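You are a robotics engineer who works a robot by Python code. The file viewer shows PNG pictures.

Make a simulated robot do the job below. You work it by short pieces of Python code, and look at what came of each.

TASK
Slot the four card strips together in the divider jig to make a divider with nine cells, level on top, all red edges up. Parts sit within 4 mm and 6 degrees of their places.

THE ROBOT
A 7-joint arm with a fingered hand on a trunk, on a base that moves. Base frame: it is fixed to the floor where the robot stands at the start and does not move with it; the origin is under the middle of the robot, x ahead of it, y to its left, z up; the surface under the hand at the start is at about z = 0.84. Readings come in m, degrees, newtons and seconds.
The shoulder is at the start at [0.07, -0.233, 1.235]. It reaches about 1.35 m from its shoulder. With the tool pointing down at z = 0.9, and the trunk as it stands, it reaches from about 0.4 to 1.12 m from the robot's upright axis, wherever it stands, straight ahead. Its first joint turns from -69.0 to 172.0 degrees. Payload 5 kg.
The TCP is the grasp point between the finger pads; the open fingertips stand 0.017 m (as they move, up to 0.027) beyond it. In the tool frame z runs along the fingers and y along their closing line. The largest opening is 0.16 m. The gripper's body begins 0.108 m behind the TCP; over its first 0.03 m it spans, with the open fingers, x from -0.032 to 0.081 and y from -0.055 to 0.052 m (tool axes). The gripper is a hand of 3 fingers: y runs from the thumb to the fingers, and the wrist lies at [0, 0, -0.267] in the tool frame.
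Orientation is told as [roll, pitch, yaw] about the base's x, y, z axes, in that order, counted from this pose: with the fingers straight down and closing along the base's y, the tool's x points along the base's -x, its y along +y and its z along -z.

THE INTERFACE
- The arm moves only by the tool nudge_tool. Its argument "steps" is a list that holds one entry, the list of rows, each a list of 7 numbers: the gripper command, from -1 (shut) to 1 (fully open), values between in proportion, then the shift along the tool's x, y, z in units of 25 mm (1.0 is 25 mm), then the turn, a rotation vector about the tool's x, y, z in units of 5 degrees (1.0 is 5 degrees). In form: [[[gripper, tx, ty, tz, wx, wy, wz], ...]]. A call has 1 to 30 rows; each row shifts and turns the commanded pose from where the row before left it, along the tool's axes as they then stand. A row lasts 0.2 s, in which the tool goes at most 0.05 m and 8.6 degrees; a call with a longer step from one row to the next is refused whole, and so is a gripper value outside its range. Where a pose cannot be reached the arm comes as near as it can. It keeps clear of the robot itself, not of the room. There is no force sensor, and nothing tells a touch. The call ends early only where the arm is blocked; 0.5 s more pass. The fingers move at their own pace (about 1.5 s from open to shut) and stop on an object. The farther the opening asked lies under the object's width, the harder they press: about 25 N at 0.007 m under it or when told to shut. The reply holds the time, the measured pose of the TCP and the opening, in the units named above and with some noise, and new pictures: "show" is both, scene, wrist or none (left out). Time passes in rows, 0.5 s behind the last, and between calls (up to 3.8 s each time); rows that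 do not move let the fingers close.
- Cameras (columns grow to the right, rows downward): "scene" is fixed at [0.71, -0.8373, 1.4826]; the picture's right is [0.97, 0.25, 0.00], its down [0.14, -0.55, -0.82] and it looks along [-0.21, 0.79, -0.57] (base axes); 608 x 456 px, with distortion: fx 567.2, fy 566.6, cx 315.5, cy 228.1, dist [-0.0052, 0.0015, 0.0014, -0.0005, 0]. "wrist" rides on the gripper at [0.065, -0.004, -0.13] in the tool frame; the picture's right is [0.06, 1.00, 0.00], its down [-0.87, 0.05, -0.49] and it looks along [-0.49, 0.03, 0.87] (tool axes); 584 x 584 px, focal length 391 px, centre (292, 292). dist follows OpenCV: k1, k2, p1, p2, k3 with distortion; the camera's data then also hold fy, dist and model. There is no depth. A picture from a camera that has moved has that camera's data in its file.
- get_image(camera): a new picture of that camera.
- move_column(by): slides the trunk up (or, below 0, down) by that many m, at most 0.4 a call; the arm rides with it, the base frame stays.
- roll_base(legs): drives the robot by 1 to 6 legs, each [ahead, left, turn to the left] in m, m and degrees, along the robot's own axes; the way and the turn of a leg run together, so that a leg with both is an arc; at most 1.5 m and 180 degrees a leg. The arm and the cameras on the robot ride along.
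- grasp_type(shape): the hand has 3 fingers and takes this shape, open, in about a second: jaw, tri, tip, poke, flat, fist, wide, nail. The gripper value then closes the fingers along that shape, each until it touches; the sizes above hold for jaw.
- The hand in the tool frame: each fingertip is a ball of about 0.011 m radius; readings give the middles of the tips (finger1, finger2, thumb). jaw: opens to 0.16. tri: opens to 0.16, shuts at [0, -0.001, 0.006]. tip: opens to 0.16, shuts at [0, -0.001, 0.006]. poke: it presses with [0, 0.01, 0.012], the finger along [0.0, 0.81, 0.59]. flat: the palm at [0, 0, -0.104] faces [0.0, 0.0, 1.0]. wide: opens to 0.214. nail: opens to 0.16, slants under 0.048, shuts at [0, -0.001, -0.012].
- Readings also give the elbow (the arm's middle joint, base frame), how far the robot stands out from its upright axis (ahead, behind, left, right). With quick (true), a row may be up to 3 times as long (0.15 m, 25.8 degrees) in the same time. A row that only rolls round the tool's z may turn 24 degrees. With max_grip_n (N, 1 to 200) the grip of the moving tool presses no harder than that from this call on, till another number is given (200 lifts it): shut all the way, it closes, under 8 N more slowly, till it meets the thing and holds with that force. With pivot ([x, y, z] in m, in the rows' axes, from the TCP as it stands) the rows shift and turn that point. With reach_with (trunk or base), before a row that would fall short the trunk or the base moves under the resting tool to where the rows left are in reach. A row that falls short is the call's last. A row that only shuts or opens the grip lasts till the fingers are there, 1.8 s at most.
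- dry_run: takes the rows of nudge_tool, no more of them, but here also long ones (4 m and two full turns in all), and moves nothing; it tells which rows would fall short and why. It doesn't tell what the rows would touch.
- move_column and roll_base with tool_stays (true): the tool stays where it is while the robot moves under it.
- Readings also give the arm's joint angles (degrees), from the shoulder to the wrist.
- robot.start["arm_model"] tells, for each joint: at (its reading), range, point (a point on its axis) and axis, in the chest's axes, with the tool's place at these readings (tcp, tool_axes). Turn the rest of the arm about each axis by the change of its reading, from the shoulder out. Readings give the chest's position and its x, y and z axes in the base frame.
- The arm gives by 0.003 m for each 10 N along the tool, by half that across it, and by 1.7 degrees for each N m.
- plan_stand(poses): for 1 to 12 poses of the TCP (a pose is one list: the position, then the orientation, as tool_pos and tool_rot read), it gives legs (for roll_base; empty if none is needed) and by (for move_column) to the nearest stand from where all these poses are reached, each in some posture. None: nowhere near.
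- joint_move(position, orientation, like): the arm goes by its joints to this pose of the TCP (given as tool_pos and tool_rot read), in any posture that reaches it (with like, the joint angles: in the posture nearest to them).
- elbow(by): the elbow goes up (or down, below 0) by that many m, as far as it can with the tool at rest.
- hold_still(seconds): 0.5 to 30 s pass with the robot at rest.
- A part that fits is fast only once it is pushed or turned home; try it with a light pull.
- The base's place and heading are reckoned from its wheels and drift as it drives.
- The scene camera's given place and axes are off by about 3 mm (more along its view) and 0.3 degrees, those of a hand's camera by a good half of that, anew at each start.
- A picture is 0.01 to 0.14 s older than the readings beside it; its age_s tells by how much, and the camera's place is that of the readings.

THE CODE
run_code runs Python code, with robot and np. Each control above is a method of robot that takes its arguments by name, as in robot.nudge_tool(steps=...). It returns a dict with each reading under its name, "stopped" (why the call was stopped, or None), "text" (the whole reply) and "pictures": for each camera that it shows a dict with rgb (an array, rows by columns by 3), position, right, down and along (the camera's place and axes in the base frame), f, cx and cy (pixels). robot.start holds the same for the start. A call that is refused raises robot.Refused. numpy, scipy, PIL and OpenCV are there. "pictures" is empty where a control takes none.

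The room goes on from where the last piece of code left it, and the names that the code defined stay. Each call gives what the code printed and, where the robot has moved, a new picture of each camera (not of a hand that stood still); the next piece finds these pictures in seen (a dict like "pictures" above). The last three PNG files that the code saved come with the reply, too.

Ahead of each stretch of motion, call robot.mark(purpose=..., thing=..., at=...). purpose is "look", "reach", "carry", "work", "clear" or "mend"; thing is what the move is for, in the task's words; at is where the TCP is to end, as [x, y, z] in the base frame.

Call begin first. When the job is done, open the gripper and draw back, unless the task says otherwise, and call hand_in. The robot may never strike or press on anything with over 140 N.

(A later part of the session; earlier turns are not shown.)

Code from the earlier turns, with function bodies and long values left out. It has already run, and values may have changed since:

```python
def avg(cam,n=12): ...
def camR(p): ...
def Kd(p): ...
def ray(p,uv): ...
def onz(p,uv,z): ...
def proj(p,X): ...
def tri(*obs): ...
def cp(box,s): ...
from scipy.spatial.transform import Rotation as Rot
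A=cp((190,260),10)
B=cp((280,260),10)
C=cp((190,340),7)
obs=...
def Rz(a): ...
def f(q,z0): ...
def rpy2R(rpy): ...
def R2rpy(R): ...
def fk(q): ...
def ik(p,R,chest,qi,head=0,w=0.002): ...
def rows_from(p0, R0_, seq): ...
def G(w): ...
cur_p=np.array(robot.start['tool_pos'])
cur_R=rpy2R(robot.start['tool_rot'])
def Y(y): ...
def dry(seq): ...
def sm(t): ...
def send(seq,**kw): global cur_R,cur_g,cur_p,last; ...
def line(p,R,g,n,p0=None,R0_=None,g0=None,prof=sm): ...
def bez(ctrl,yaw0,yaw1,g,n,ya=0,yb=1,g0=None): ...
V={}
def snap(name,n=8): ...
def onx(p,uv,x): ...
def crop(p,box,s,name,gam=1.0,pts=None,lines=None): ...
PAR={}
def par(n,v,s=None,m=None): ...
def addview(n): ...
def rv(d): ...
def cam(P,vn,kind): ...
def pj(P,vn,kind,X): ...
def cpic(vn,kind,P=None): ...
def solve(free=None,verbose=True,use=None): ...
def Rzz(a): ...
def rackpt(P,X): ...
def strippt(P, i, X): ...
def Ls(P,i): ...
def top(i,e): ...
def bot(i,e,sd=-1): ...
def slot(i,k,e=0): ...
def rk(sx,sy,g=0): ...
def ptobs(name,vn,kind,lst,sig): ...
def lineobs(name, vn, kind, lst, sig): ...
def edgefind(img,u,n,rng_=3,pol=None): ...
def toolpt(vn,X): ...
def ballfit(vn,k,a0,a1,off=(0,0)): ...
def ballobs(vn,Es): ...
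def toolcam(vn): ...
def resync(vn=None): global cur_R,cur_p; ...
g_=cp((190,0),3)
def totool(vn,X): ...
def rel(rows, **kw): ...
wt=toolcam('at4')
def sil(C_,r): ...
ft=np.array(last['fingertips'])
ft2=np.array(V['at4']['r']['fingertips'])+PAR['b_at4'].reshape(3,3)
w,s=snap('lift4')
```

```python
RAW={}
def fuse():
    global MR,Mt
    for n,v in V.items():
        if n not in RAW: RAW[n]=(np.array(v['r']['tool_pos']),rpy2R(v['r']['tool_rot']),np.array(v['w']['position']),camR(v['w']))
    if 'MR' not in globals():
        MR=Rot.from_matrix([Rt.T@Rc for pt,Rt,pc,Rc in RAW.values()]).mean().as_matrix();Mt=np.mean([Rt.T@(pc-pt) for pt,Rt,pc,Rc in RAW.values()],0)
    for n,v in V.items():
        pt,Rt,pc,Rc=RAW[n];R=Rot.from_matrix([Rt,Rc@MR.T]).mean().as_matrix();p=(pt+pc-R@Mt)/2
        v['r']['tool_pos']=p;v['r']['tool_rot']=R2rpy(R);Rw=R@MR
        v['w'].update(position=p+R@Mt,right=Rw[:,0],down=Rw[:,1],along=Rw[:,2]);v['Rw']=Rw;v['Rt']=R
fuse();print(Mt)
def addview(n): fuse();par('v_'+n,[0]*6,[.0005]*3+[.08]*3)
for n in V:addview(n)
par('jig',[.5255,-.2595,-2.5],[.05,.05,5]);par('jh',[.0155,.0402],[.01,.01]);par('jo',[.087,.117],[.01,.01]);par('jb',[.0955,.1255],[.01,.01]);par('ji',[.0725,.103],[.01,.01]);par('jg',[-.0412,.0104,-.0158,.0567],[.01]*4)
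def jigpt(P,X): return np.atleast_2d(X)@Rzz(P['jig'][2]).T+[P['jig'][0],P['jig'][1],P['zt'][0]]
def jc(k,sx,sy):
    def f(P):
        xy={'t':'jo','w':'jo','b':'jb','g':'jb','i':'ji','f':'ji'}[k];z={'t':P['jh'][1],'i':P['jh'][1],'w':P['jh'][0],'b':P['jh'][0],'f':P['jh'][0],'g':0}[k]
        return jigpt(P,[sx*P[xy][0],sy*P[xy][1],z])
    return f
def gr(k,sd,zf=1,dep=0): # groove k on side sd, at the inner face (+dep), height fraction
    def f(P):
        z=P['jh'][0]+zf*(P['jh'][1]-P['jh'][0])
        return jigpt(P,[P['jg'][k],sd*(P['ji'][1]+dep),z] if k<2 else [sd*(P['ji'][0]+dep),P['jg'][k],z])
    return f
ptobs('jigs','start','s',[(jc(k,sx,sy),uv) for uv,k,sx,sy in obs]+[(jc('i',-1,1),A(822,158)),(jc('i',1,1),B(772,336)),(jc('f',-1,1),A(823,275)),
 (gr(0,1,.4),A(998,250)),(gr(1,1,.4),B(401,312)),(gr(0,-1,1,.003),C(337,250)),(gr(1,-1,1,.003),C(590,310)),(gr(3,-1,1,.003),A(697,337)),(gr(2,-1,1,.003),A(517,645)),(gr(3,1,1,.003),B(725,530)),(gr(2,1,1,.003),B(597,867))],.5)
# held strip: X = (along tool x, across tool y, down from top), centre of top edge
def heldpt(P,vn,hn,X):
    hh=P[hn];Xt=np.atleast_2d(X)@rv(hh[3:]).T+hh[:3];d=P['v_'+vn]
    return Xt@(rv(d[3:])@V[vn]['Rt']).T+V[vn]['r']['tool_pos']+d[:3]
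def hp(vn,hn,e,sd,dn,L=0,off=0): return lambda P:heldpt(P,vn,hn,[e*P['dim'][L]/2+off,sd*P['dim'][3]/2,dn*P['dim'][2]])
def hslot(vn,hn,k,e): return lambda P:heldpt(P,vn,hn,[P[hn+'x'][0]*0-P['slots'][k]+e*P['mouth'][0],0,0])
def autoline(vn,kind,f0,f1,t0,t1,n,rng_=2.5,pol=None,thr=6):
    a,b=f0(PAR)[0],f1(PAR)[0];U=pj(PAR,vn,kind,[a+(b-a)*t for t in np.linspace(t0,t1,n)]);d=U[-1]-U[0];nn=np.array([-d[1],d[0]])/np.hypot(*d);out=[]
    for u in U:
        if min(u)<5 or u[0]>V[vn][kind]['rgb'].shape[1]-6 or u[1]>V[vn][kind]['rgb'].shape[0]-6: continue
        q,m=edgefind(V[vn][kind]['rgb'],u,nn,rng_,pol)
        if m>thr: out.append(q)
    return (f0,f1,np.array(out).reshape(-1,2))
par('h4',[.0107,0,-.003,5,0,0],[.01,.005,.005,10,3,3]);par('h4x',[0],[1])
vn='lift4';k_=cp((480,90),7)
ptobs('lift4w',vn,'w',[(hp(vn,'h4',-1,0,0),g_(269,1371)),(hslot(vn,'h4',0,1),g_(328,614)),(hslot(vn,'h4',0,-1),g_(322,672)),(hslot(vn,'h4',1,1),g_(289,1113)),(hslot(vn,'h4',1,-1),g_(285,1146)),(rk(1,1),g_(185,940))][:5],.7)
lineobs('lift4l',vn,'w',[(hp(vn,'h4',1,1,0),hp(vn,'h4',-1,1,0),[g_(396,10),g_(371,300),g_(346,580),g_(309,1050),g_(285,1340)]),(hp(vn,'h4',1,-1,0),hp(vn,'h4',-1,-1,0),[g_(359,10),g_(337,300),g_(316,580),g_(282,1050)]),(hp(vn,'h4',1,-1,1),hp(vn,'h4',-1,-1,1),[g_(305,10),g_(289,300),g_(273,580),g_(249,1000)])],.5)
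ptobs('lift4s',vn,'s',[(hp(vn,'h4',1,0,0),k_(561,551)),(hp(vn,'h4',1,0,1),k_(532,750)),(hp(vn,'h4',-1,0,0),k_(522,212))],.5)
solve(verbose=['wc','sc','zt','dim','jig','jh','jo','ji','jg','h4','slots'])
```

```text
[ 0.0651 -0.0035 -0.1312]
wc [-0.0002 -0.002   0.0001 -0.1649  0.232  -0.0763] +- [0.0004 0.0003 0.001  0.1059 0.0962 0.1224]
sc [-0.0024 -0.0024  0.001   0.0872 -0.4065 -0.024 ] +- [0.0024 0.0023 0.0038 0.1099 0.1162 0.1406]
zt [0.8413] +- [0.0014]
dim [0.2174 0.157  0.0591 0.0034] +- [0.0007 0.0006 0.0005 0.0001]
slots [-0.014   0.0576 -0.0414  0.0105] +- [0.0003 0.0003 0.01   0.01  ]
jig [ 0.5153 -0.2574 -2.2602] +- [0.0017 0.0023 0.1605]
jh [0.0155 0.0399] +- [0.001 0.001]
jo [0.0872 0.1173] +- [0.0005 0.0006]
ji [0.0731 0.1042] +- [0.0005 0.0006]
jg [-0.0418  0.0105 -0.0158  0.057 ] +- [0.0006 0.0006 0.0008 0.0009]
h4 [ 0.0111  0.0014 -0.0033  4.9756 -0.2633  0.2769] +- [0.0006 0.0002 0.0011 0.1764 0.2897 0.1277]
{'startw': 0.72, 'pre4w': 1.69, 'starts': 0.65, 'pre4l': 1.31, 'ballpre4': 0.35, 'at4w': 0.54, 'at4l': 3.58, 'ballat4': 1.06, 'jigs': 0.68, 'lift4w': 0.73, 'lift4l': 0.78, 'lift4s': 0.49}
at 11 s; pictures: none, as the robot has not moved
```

```python
def tool_for(hn,k,zbot,along=0,across=0):
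    # long strips: k 0/1, tool yaw +90; short: k 2/3, tool yaw 0
    hh=PAR[hn];yaw=PAR['jig'][2]+(90 if k<2 else 0)
    c_=jigpt(PAR,[PAR['jg'][k]+across,along,0] if k<2 else [along,PAR['jg'][k]+across,0])[0];c_[2]=zbot+PAR['dim'][2]
    R=Y(yaw)@rv(hh[3:]).T;return c_-R@hh[:3],R
def path(ctrl,R1,g,n,ya=0,yb=1):
    seq=bez([cur_p]+list(ctrl),0,0,g,n);y0=R2rpy(cur_R);y1=R2rpy(R1) if np.ndim(R1)==2 else np.array(R1,float);out=[]
    for i,(p,_,gg) in enumerate(seq):
        v=np.clip(((i+1)/n-ya)/(yb-ya),0,1);v=.5*v+.5*sm(v);out.append((p,rpy2R(y0+(y1-y0)*v),gg))
    return out
p,R=tool_for('h4',1,.903);print(p,R2rpy(R))
seq=path([[.86,.2,1.03],[p[0]+.02,p[1]+.05,1.06],p],R,0,24)
print(robot.dry_run(steps=[rows_from(cur_p,cur_R,[(a,b_,G(g)) for a,b_,g in seq])])['text'])
send(seq)
w,s=snap('hov4');addview('hov4')
crop(w,(0,0,584,584),2,'a.png',.8);crop(s,(190,170,400,440),4,'b.png',.8)
```

```text
[ 0.5273 -0.2468  0.9587] [ 4.9763  0.2509 88.0279]
every row is in reach
fingertips at the last pose, as now bent (base frame): [[0.518, -0.262, 0.954], [0.519, -0.232, 0.954], [0.536, -0.247, 0.955]]
cmd [ 0.5273 -0.2468  0.9587] [ 4.9763  0.2509 88.0279] | meas [0.5279, -0.2465, 0.9581] [4.7, 0.3, 87.9] w 0.0006 stop None t 16.8
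[[0.0148, 0.0092, 0.0056], [-0.0154, 0.009, 0.0054], [0.0011, -0.0088, 0.0033]] [123.4, 48.1, -119.6, 135.2, -73.1, 17.0, -4.8] [0.0042, -0.0057, 1.2331] [-0.0029, 0.0015, -0.2]
at 17 s; pictures: scene, wrist, a.png, b.png
```

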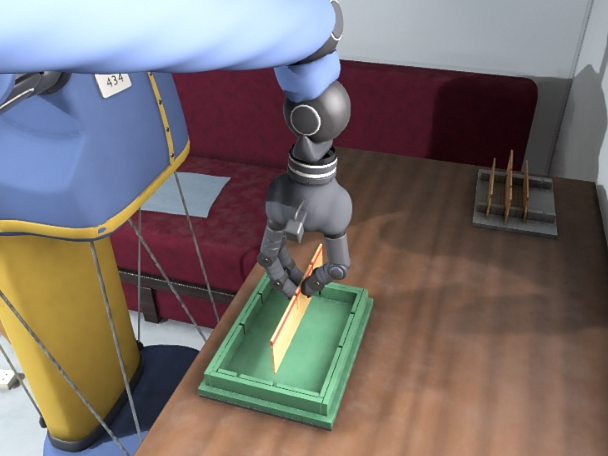

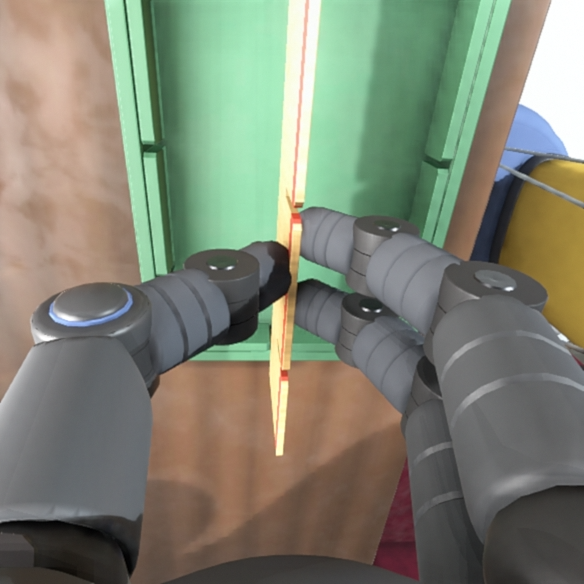

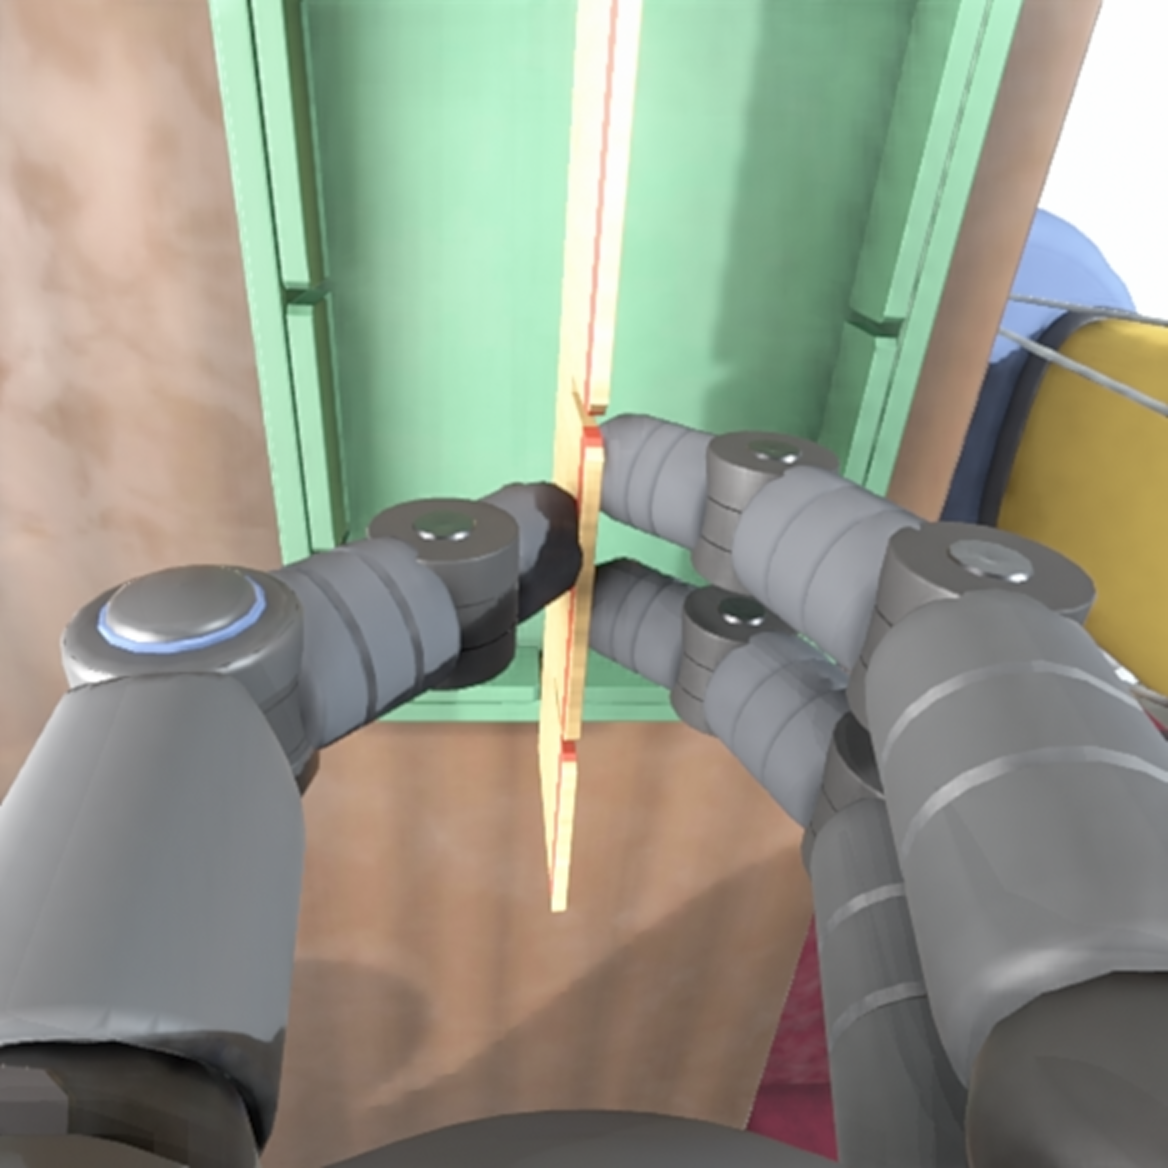

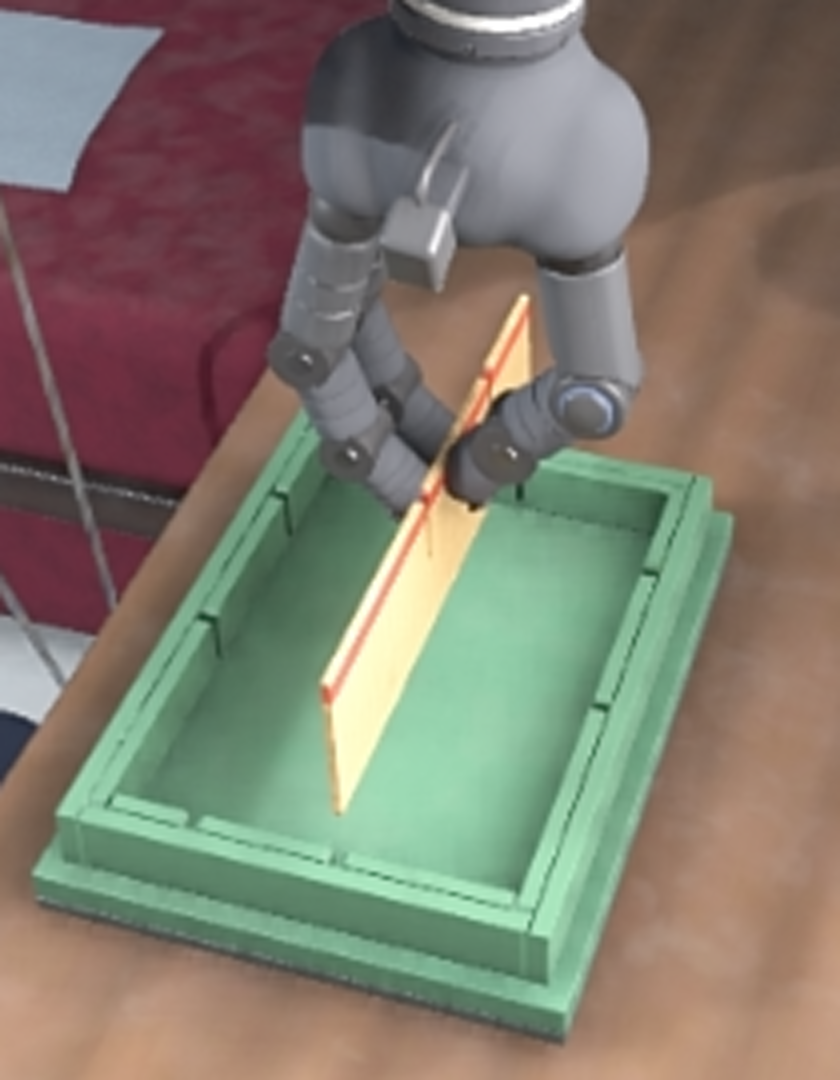

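```python
def jiglines(vn,kind):
    L=[]
    for k in('t','i','f'):
        c4=[jc(k,*s_)(PAR)[0] for s_ in[(-1,-1),(1,-1),(1,1),(-1,1)]]
        for i in range(4):
            U=pj(PAR,vn,kind,np.linspace(c4[i],c4[(i+1)%4],6));L+=[U[j:j+2] for j in range(5)]
    for k in range(4):
        for sd in(-1,1):
            L.append(pj(PAR,vn,kind,np.vstack([gr(k,sd,0)(PAR),gr(k,sd,1)(PAR)])));L.append(pj(PAR,vn,kind,np.vstack([gr(k,sd,1)(PAR),gr(k,sd,1,.006)(PAR)])))
    return L
def heldlines(vn,kind,hn,L=0):
    out=[]
    for sd in(-1,1):
        c4=[hp(vn,hn,e,sd,dn,L)(PAR)[0] for e,dn in[(1,0),(-1,0),(-1,1),(1,1)]]
        for i in range(4): out.append(pj(PAR,vn,kind,[c4[i],c4[(i+1)%4]]))
    return out
crop(w,(90,0,530,470),3,'a.png',1.2,lines=jiglines('hov4','w')+heldlines('hov4','w','h4'))
crop(w,(115,110,195,190),10,'b.png',1.2)
crop(s,(250,235,345,405),7,'c.png',1.2)
```

```text
at 17 s; pictures: a.png, b.png, c.png
```

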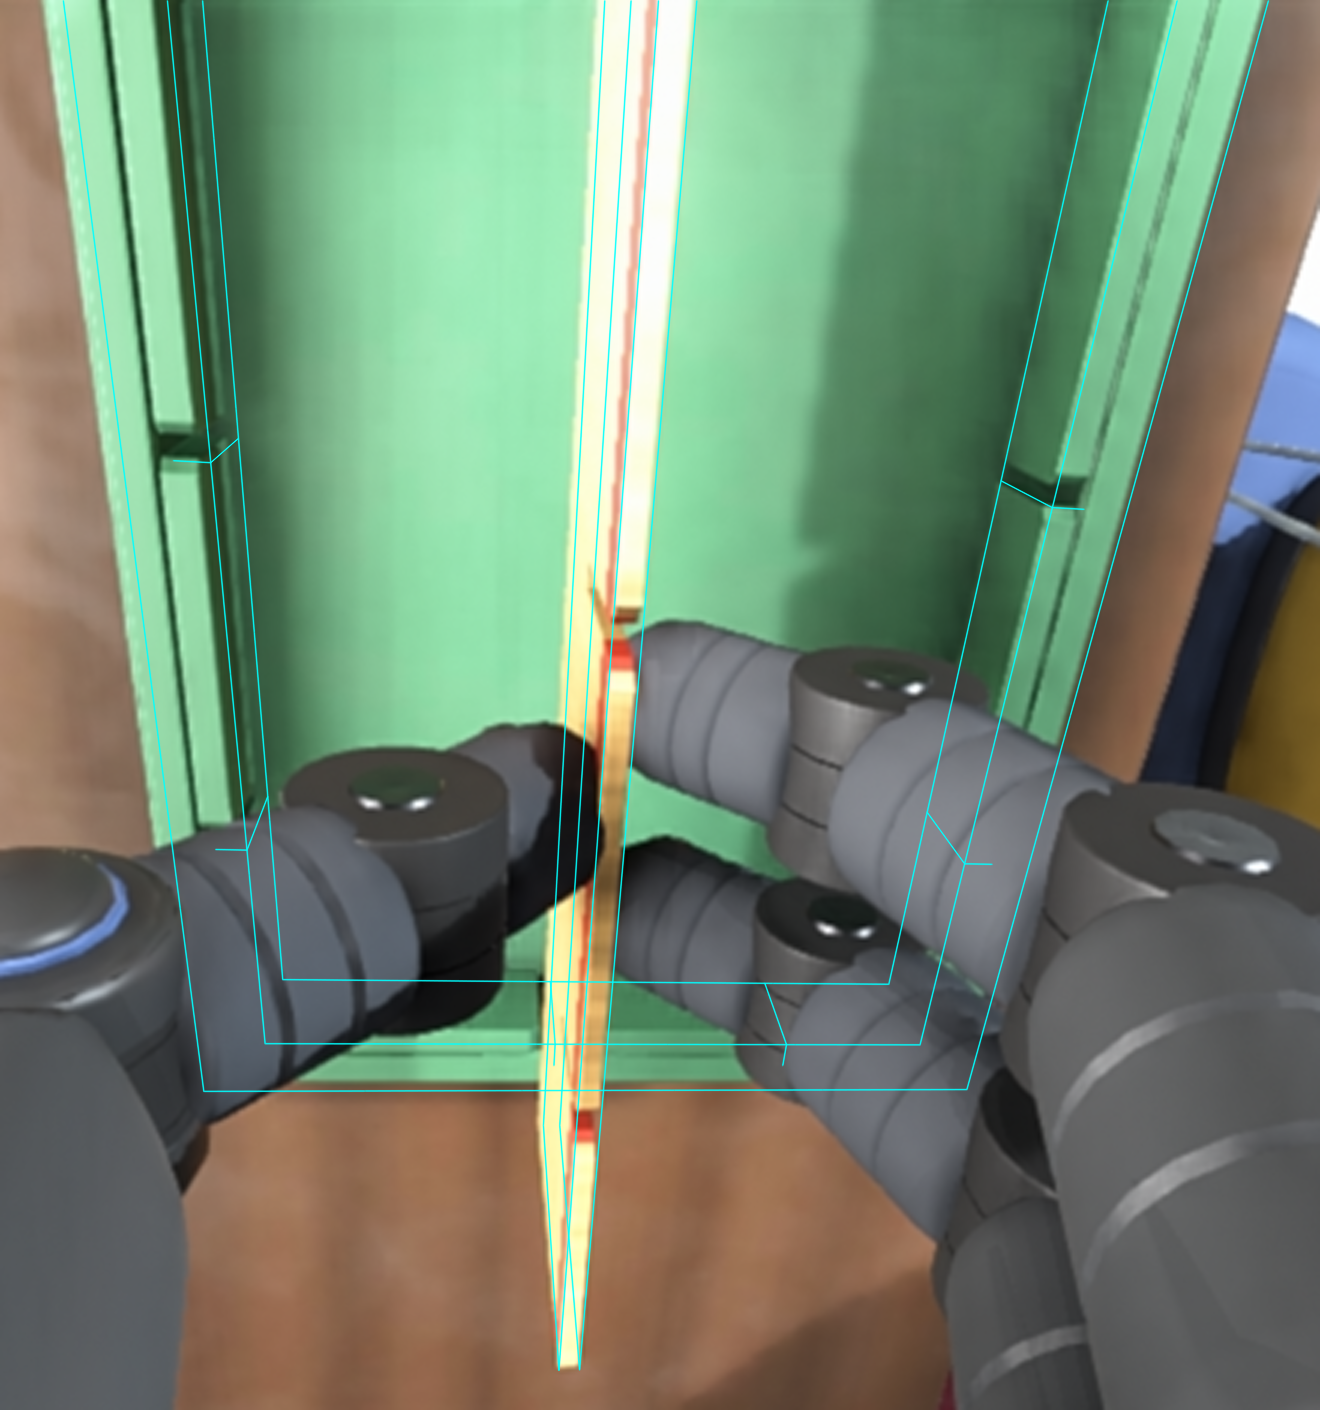

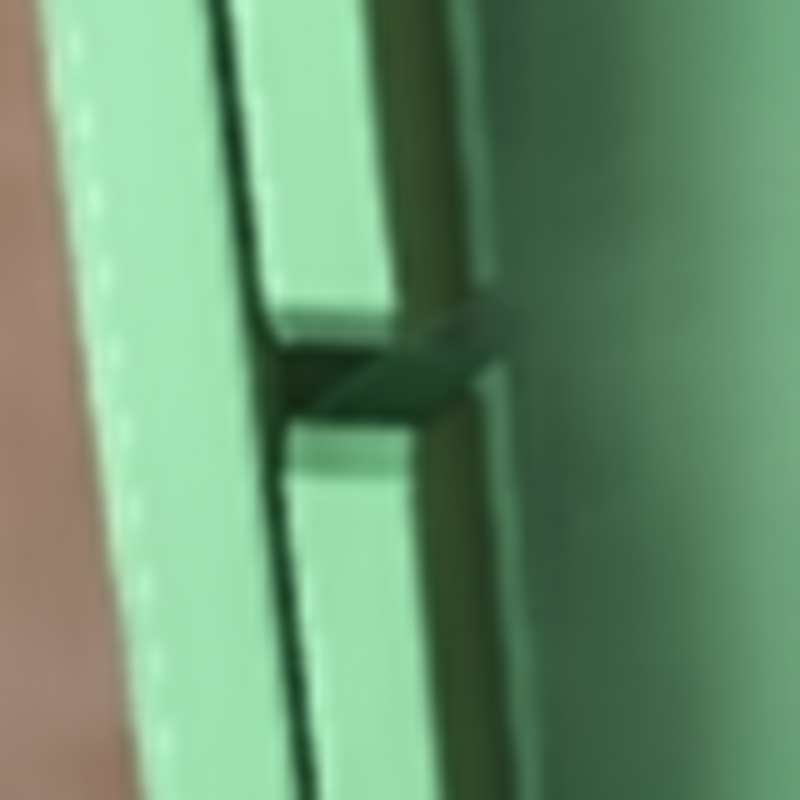

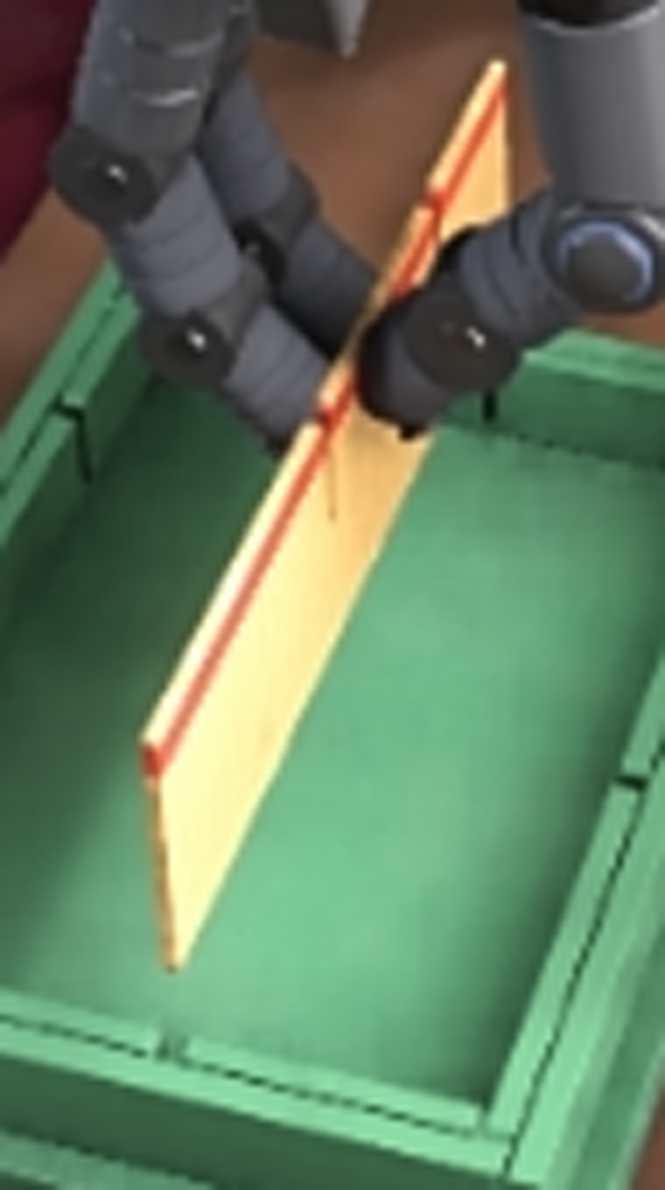

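```python
crop(w,(400,120,480,200),10,'a.png',1.2)
crop(w,(230,300,330,380),10,'b.png',1.0)
```

```text
at 17 s; pictures: a.png, b.png
```

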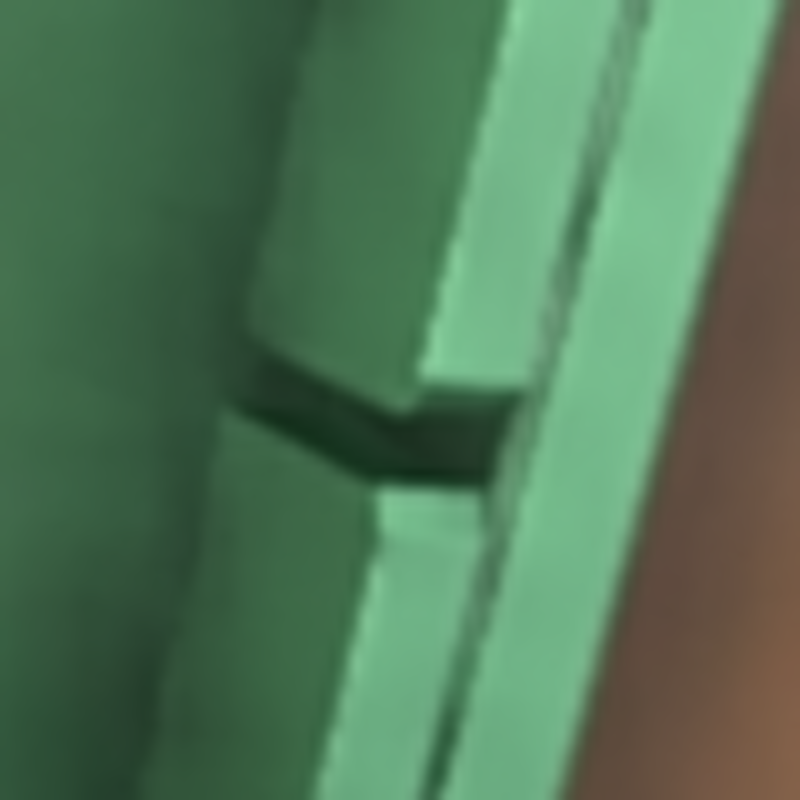

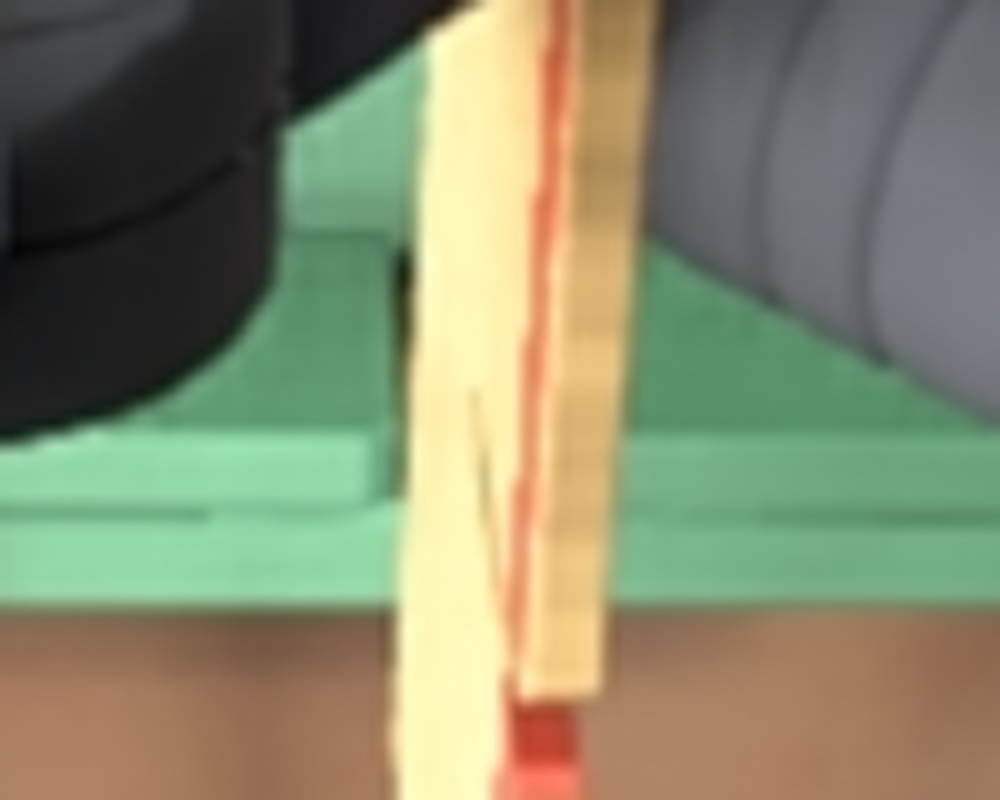

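```python
par('js',[.0797,.110],[.01,.01]);par('jm',[.0022,.0044],[.002,.002])
def jl(k,sx0,sy0,sx1,sy1): return jc(k,sx0,sy0),jc(k,sx1,sy1)
def seam(sx,sy): return lambda P:jigpt(P,[sx*P['js'][0],sy*P['js'][1],P['jh'][1]])
def grp(k,sd,dep,zf,e,m): # groove wall (m=0) or mouth (m=1) edge
    def f(P):
        z=P['jh'][0]+zf*(P['jh'][1]-P['jh'][0]);a=P['jg'][k]+e*P['jm'][m]
        return jigpt(P,[a,sd*(P['ji'][1]+dep),z] if k<2 else [sd*(P['ji'][0]+dep),a,z])
    return f
vn='hov4';L_=cp((115,110),10);R_=cp((400,120),10);F_=cp((230,300),10);S_=cp((250,235),7);W_=cp((90,0),3)
ptobs('hov4p',vn,'w',[(grp(2,1,0,1,-1,1),L_(396,309)),(grp(2,1,0,1,1,1),L_(412,476)),(grp(2,-1,0,1,-1,1),R_(419,384)),(grp(2,-1,0,1,1,1),R_(378,540)),(grp(2,-1,0,0,-1,0),R_(243,332)),(grp(2,-1,0,0,1,0),R_(222,405)),(grp(1,1,0,1,1,1),F_(368,432)),(grp(1,1,0,0,1,0),F_(392,233))],.4)
lineobs('hov4m',vn,'w',[(*jl('t',1,-1,1,1),[W_(45,5),L_(37,0),L_(145,790),W_(153,830)]),(*jl('t',-1,-1,-1,1),[W_(1260,5),R_(780,5),R_(556,795)]),(*jl('t',-1,1,1,1),[F_(20,604),F_(980,606)]),
(*jl('i',1,-1,1,1),[L_(362,5),L_(445,795)]),(*jl('i',-1,-1,-1,1),[R_(510,5),R_(314,795)]),(*jl('i',-1,1,1,1),[F_(150,430),F_(950,433)]),(*jl('f',-1,1,1,1),[F_(330,232)]),
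(seam(1,-1),seam(1,1),[L_(219,5),L_(306,795),W_(102,5)]),(seam(-1,-1),seam(-1,1),[R_(636,5),R_(432,795),W_(1215,5)]),(seam(-1,1),seam(1,1),[F_(100,514),F_(900,517)])],.5)
par('h4b',PAR['h4'].copy(),[.001,.001,.001,3,1,1]);par('h4bx',[0],[1]);hn='h4b'
ptobs('hov4sp',vn,'s',[(hp(vn,hn,1,0,0),S_(152,745)),(hp(vn,hn,1,0,1),S_(174,971)),(hp(vn,hn,-1,0,0),S_(499,60)),(hslot(vn,hn,0,0),S_(322,413)),(hslot(vn,hn,1,0),S_(432,197))],.4)
ptobs('hov4wp',vn,'w',[(hp(vn,hn,-1,0,0),W_(568,1368)),(hslot(vn,hn,0,1),W_(628,607)),(hslot(vn,hn,0,-1),W_(622,670)),(hslot(vn,hn,1,1),F_(560,697)),(hslot(vn,hn,1,-1),W_(584,1142))],.6)
solve(verbose=['jig'])
def viewobs(name,vn,kind,ls,sig,box=None,s=3,fn='a.png',gam=1.):
    ls=[l for l in ls if len(l[2])];lineobs(name,vn,kind,ls,sig)
    if box: crop(V[vn][kind],box,s,fn,gam,pts=np.vstack([l[2] for l in ls]))
viewobs('hov4a',vn,'w',[autoline(vn,'w',hp(vn,hn,1,1,0),hp(vn,hn,-1,1,0),.22,.43,6,3),autoline(vn,'w',hp(vn,hn,1,1,0),hp(vn,hn,-1,1,0),.82,.97,3,3),autoline(vn,'w',hp(vn,hn,1,-1,1),hp(vn,hn,-1,-1,1),.18,.52,7,3),autoline(vn,'w',hp(vn,hn,1,-1,1),hp(vn,hn,-1,-1,1),.85,.98,3,3),autoline(vn,'w',hp(vn,hn,-1,-1,1),hp(vn,hn,-1,-1,0),.1,.8,4,3),
 autoline(vn,'w',*jl('t',1,-1,1,1),.2,.68,8),autoline(vn,'w',*jl('t',-1,-1,-1,1),.2,.62,8),autoline(vn,'w',*jl('t',-1,1,1,1),.35,.5,3),autoline(vn,'w',*jl('t',-1,1,1,1),.62,.85,3)],.5,(90,0,530,470),3,'a.png')
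viewobs('hov4as',vn,'s',[autoline(vn,'s',hp(vn,hn,1,1,0),hp(vn,hn,-1,1,0),.03,.38,6,1.5),autoline(vn,'s',hp(vn,hn,1,1,0),hp(vn,hn,-1,1,0),.8,.97,3,1.5),autoline(vn,'s',hp(vn,hn,1,-1,1),hp(vn,hn,-1,-1,1),.03,.68,8,1.5),autoline(vn,'s',hp(vn,hn,1,1,0),hp(vn,hn,1,1,1),.2,.9,4,1.5)],.4,(250,235,345,405),7,'b.png')
viewobs('jigas','start','s',[autoline('start','s',*jl('t',-1,1,1,1),.05,.95,8,1.5),autoline('start','s',*jl('t',-1,-1,-1,1),.15,.95,8,1.5),autoline('start','s',*jl('t',-1,-1,1,-1),.05,.95,8,1.5),autoline('start','s',*jl('i',-1,1,1,1),.05,.95,8,1.5),autoline('start','s',*jl('i',1,-1,1,1),.05,.95,8,1.5)],.4,(190,260,390,440),6,'c.png')
solve(verbose=['wc','sc','zt','dim','jig','jh','jo','ji','js','jm','jg','h4b','slots','v_hov4'])
def report(vn,hn,k,L=0):
    for e in(1,-1):
        for dn in(0,1):
            X=(hp(vn,hn,e,0,dn,L)(PAR)[0]-jigpt(PAR,[0,0,PAR['jh'][0]])[0])@Rzz(PAR['jig'][2])
            a=0 if k<2 else 1;print('end',e,'bottom' if dn else 'top   ','across %.1f along %.1f above floor %.1f'%((X[a]-PAR['jg'][k])*1e3,X[1-a]*1e3,X[2]*1e3))
report(vn,hn,1)
```

```text
jig [ 0.5168 -0.2609 -2.1918] +- [0.0006 0.0008 0.0937]
{'startw': 0.74, 'pre4w': 1.68, 'starts': 0.67, 'pre4l': 1.3, 'ballpre4': 0.35, 'at4w': 0.51, 'at4l': 3.61, 'ballat4': 1.06, 'jigs': 0.88, 'lift4w': 0.73, 'lift4l': 0.79, 'lift4s': 0.57, 'hov4p': 0.85, 'hov4m': 0.87, 'hov4sp': 0.35, 'hov4wp': 0.82}
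wc [-0.0005 -0.002   0.0001 -0.1835  0.3288 -0.24  ] +- [0.0003 0.0003 0.0008 0.0877 0.082  0.0869]
sc [-0.0009 -0.0016 -0.003   0.0655 -0.506  -0.1497] +- [0.0015 0.0016 0.0024 0.0936 0.0915 0.0685]
zt [0.8419] +- [0.0011]
dim [0.217  0.1569 0.0593 0.0033] +- [0.0006 0.0005 0.0004 0.0001]
slots [-0.0142  0.0573 -0.0414  0.0105] +- [0.0003 0.0002 0.01   0.01  ]
jig [ 0.5168 -0.2609 -2.1343] +- [0.0006 0.0007 0.0843]
jh [0.0167 0.0402] +- [0.0008 0.0008]
jo [0.0877 0.1176] +- [0.0003 0.0003]
ji [0.0733 0.1035] +- [0.0002 0.0003]
jg [-0.0421  0.0099 -0.0141  0.0571] +- [0.0006 0.0002 0.0003 0.0008]
v_hov4 [-0.0003  0.0003 -0.      0.0009  0.0436  0.0789] +- [0.0005 0.0005 0.0005 0.0721 0.0722 0.0683]
js [0.08   0.1102] +- [0.0003 0.0004]
jm [0.002 0.004] +- [0.0002 0.0001]
h4b [ 0.011   0.0011 -0.0026  5.8943 -0.3306  0.1009] +- [0.0004 0.0002 0.0007 0.1531 0.2366 0.0923]
{'startw': 0.74, 'pre4w': 1.71, 'starts': 0.68, 'pre4l': 1.28, 'ballpre4': 0.35, 'at4w': 0.51, 'at4l': 3.62, 'ballat4': 1.06, 'jigs': 0.91, 'lift4w': 0.74, 'lift4l': 0.83, 'lift4s': 0.57, 'hov4p': 1.03, 'hov4m': 0.8, 'hov4sp': 0.67, 'hov4wp': 0.82, 'hov4a': 0.61, 'hov4as': 1.71, 'jigas': 0.71}
end 1 top    across 0.2 along -104.6 above floor 102.9
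end 1 bottom across 1.4 along -104.6 above floor 43.6
end -1 top    across -0.1 along 112.4 above floor 102.7
end -1 bottom across 1.1 along 112.3 above floor 43.3
at 17 s; pictures: a.png, b.png, c.png
```

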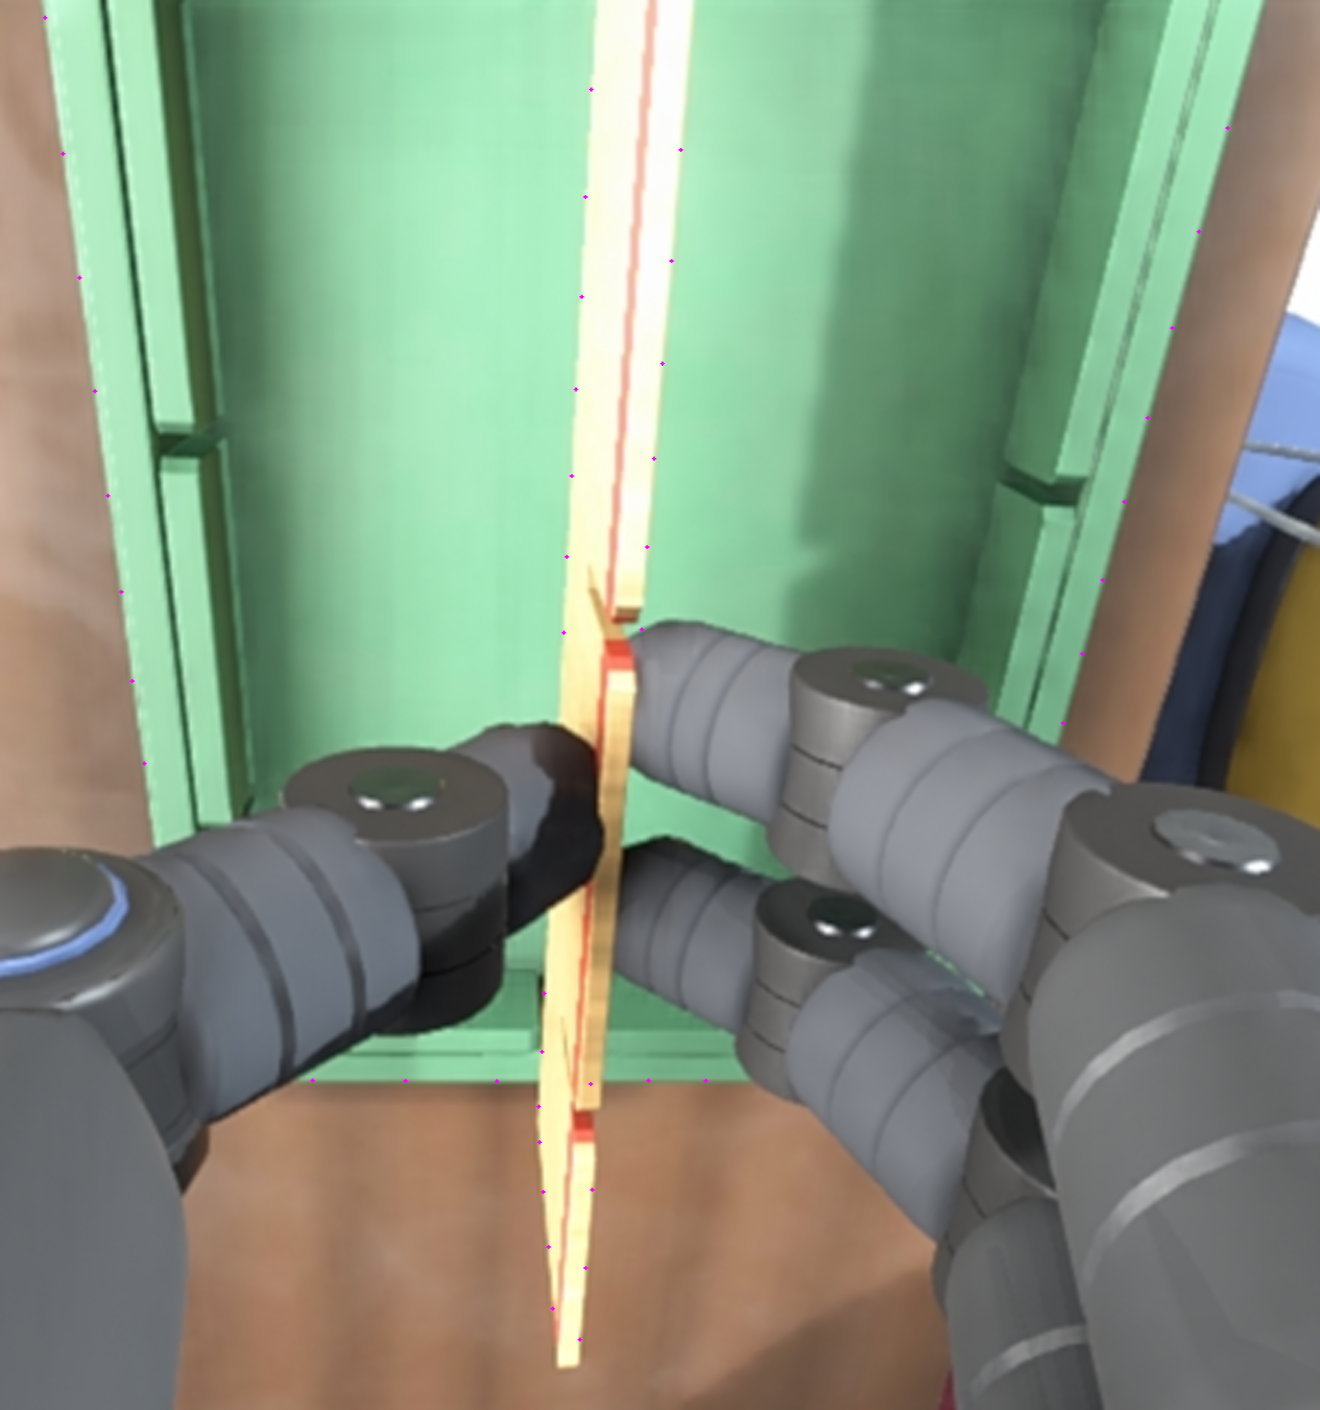

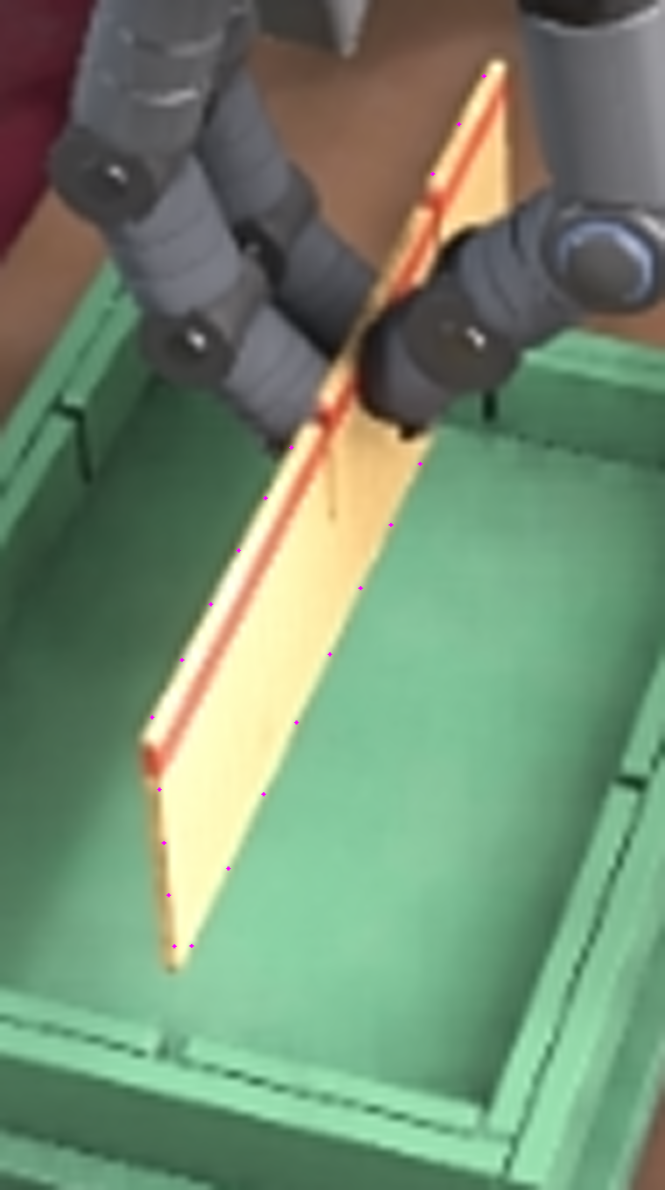

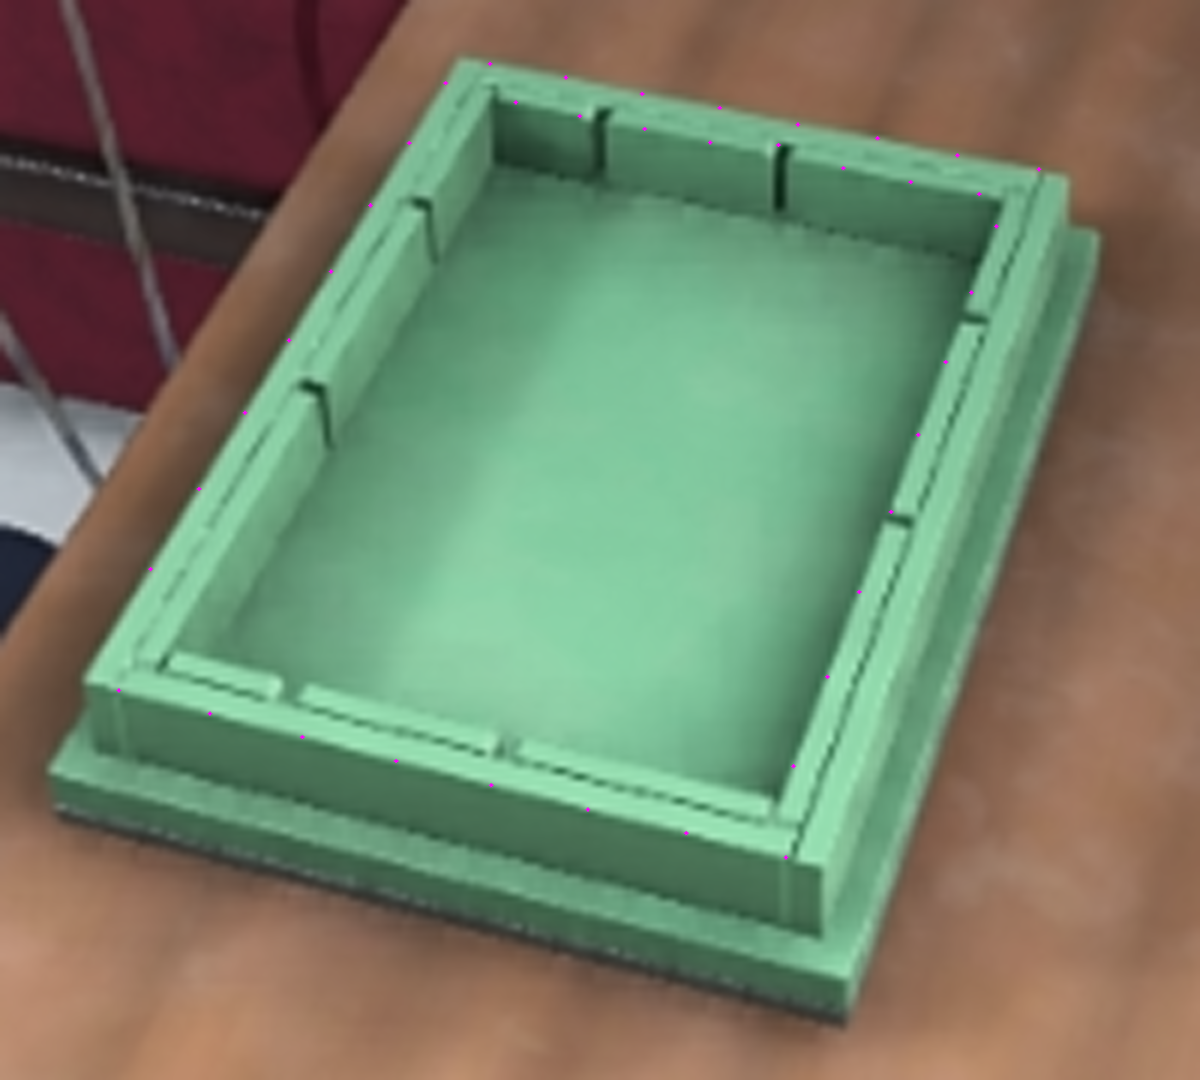

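```python
viewobs('hov4as',vn,'s',[autoline(vn,'s',hp(vn,hn,1,1,0),hp(vn,hn,-1,1,0),.03,.38,6,1.5),autoline(vn,'s',hp(vn,hn,1,1,0),hp(vn,hn,-1,1,0),.8,.97,3,1.5),autoline(vn,'s',hp(vn,hn,1,-1,1),hp(vn,hn,-1,-1,1),.03,.68,8,1.5)],.4)
solve(verbose=['h4b','jig']);report(vn,hn,1)
def actual(vn):
    d=PAR['v_'+vn];return V[vn]['r']['tool_pos']+d[:3],rv(d[3:])@V[vn]['Rt']
def cmd_for(vn,hn,k,above,along=0,across=0):
    p,R=tool_for(hn,k,PAR['zt'][0]+PAR['jh'][0]+above,along,across);pa,Ra=actual(vn)
    return V[vn]['cmd_p']+p-pa,R@Ra.T@V[vn]['cmd_R']
p,R=cmd_for(vn,hn,1,.0265)
send(line(p,R,0,5))
w,s=snap('low4');addview('low4');vn='low4'
crop(w,(70,0,550,470),3,'a.png',1.2,lines=jiglines(vn,'w')+heldlines(vn,'w',hn))
crop(s,(250,245,345,405),8,'b.png',1.2)
crop(w,(230,320,330,420),10,'c.png',1.0)
```

```text
jig [ 0.5169 -0.2609 -2.1849] +- [0.0006 0.0007 0.0846]
h4b [ 0.0113  0.001  -0.0028  5.8242 -0.2556  0.1515] +- [0.0004 0.0002 0.0007 0.1538 0.2354 0.0925]
{'startw': 0.74, 'pre4w': 1.68, 'starts': 0.69, 'pre4l': 1.29, 'ballpre4': 0.35, 'at4w': 0.51, 'at4l': 3.59, 'ballat4': 1.06, 'jigs': 0.91, 'lift4w': 0.73, 'lift4l': 0.79, 'lift4s': 0.52, 'hov4p': 1.05, 'hov4m': 0.82, 'hov4sp': 0.62, 'hov4wp': 0.81, 'hov4a': 0.61, 'hov4as': 0.35, 'jigas': 0.72}
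end 1 top    across 0.0 along -105.1 above floor 102.9
end 1 bottom across 1.2 along -105.3 above floor 43.5
end -1 top    across -0.1 along 112.3 above floor 102.5
end -1 bottom across 1.0 along 112.2 above floor 43.1
cmd [ 0.5271 -0.2504  0.9419] [ 6.1158  0.117  87.9851] | meas [0.5263, -0.2505, 0.9404] [6.0, 0.2, 88.0] w 0.0006 stop None t 18.2
[[0.0148, 0.0092, 0.0056], [-0.0154, 0.009, 0.0054], [0.0011, -0.0088, 0.0033]] [121.6, 48.4, -120.3, 134.3, -72.8, 16.5, -6.1] [0.0041, -0.0059, 1.2331] [-0.0029, 0.0015, -0.2]
at 18 s; pictures: scene, wrist, a.png, b.png, c.png
```

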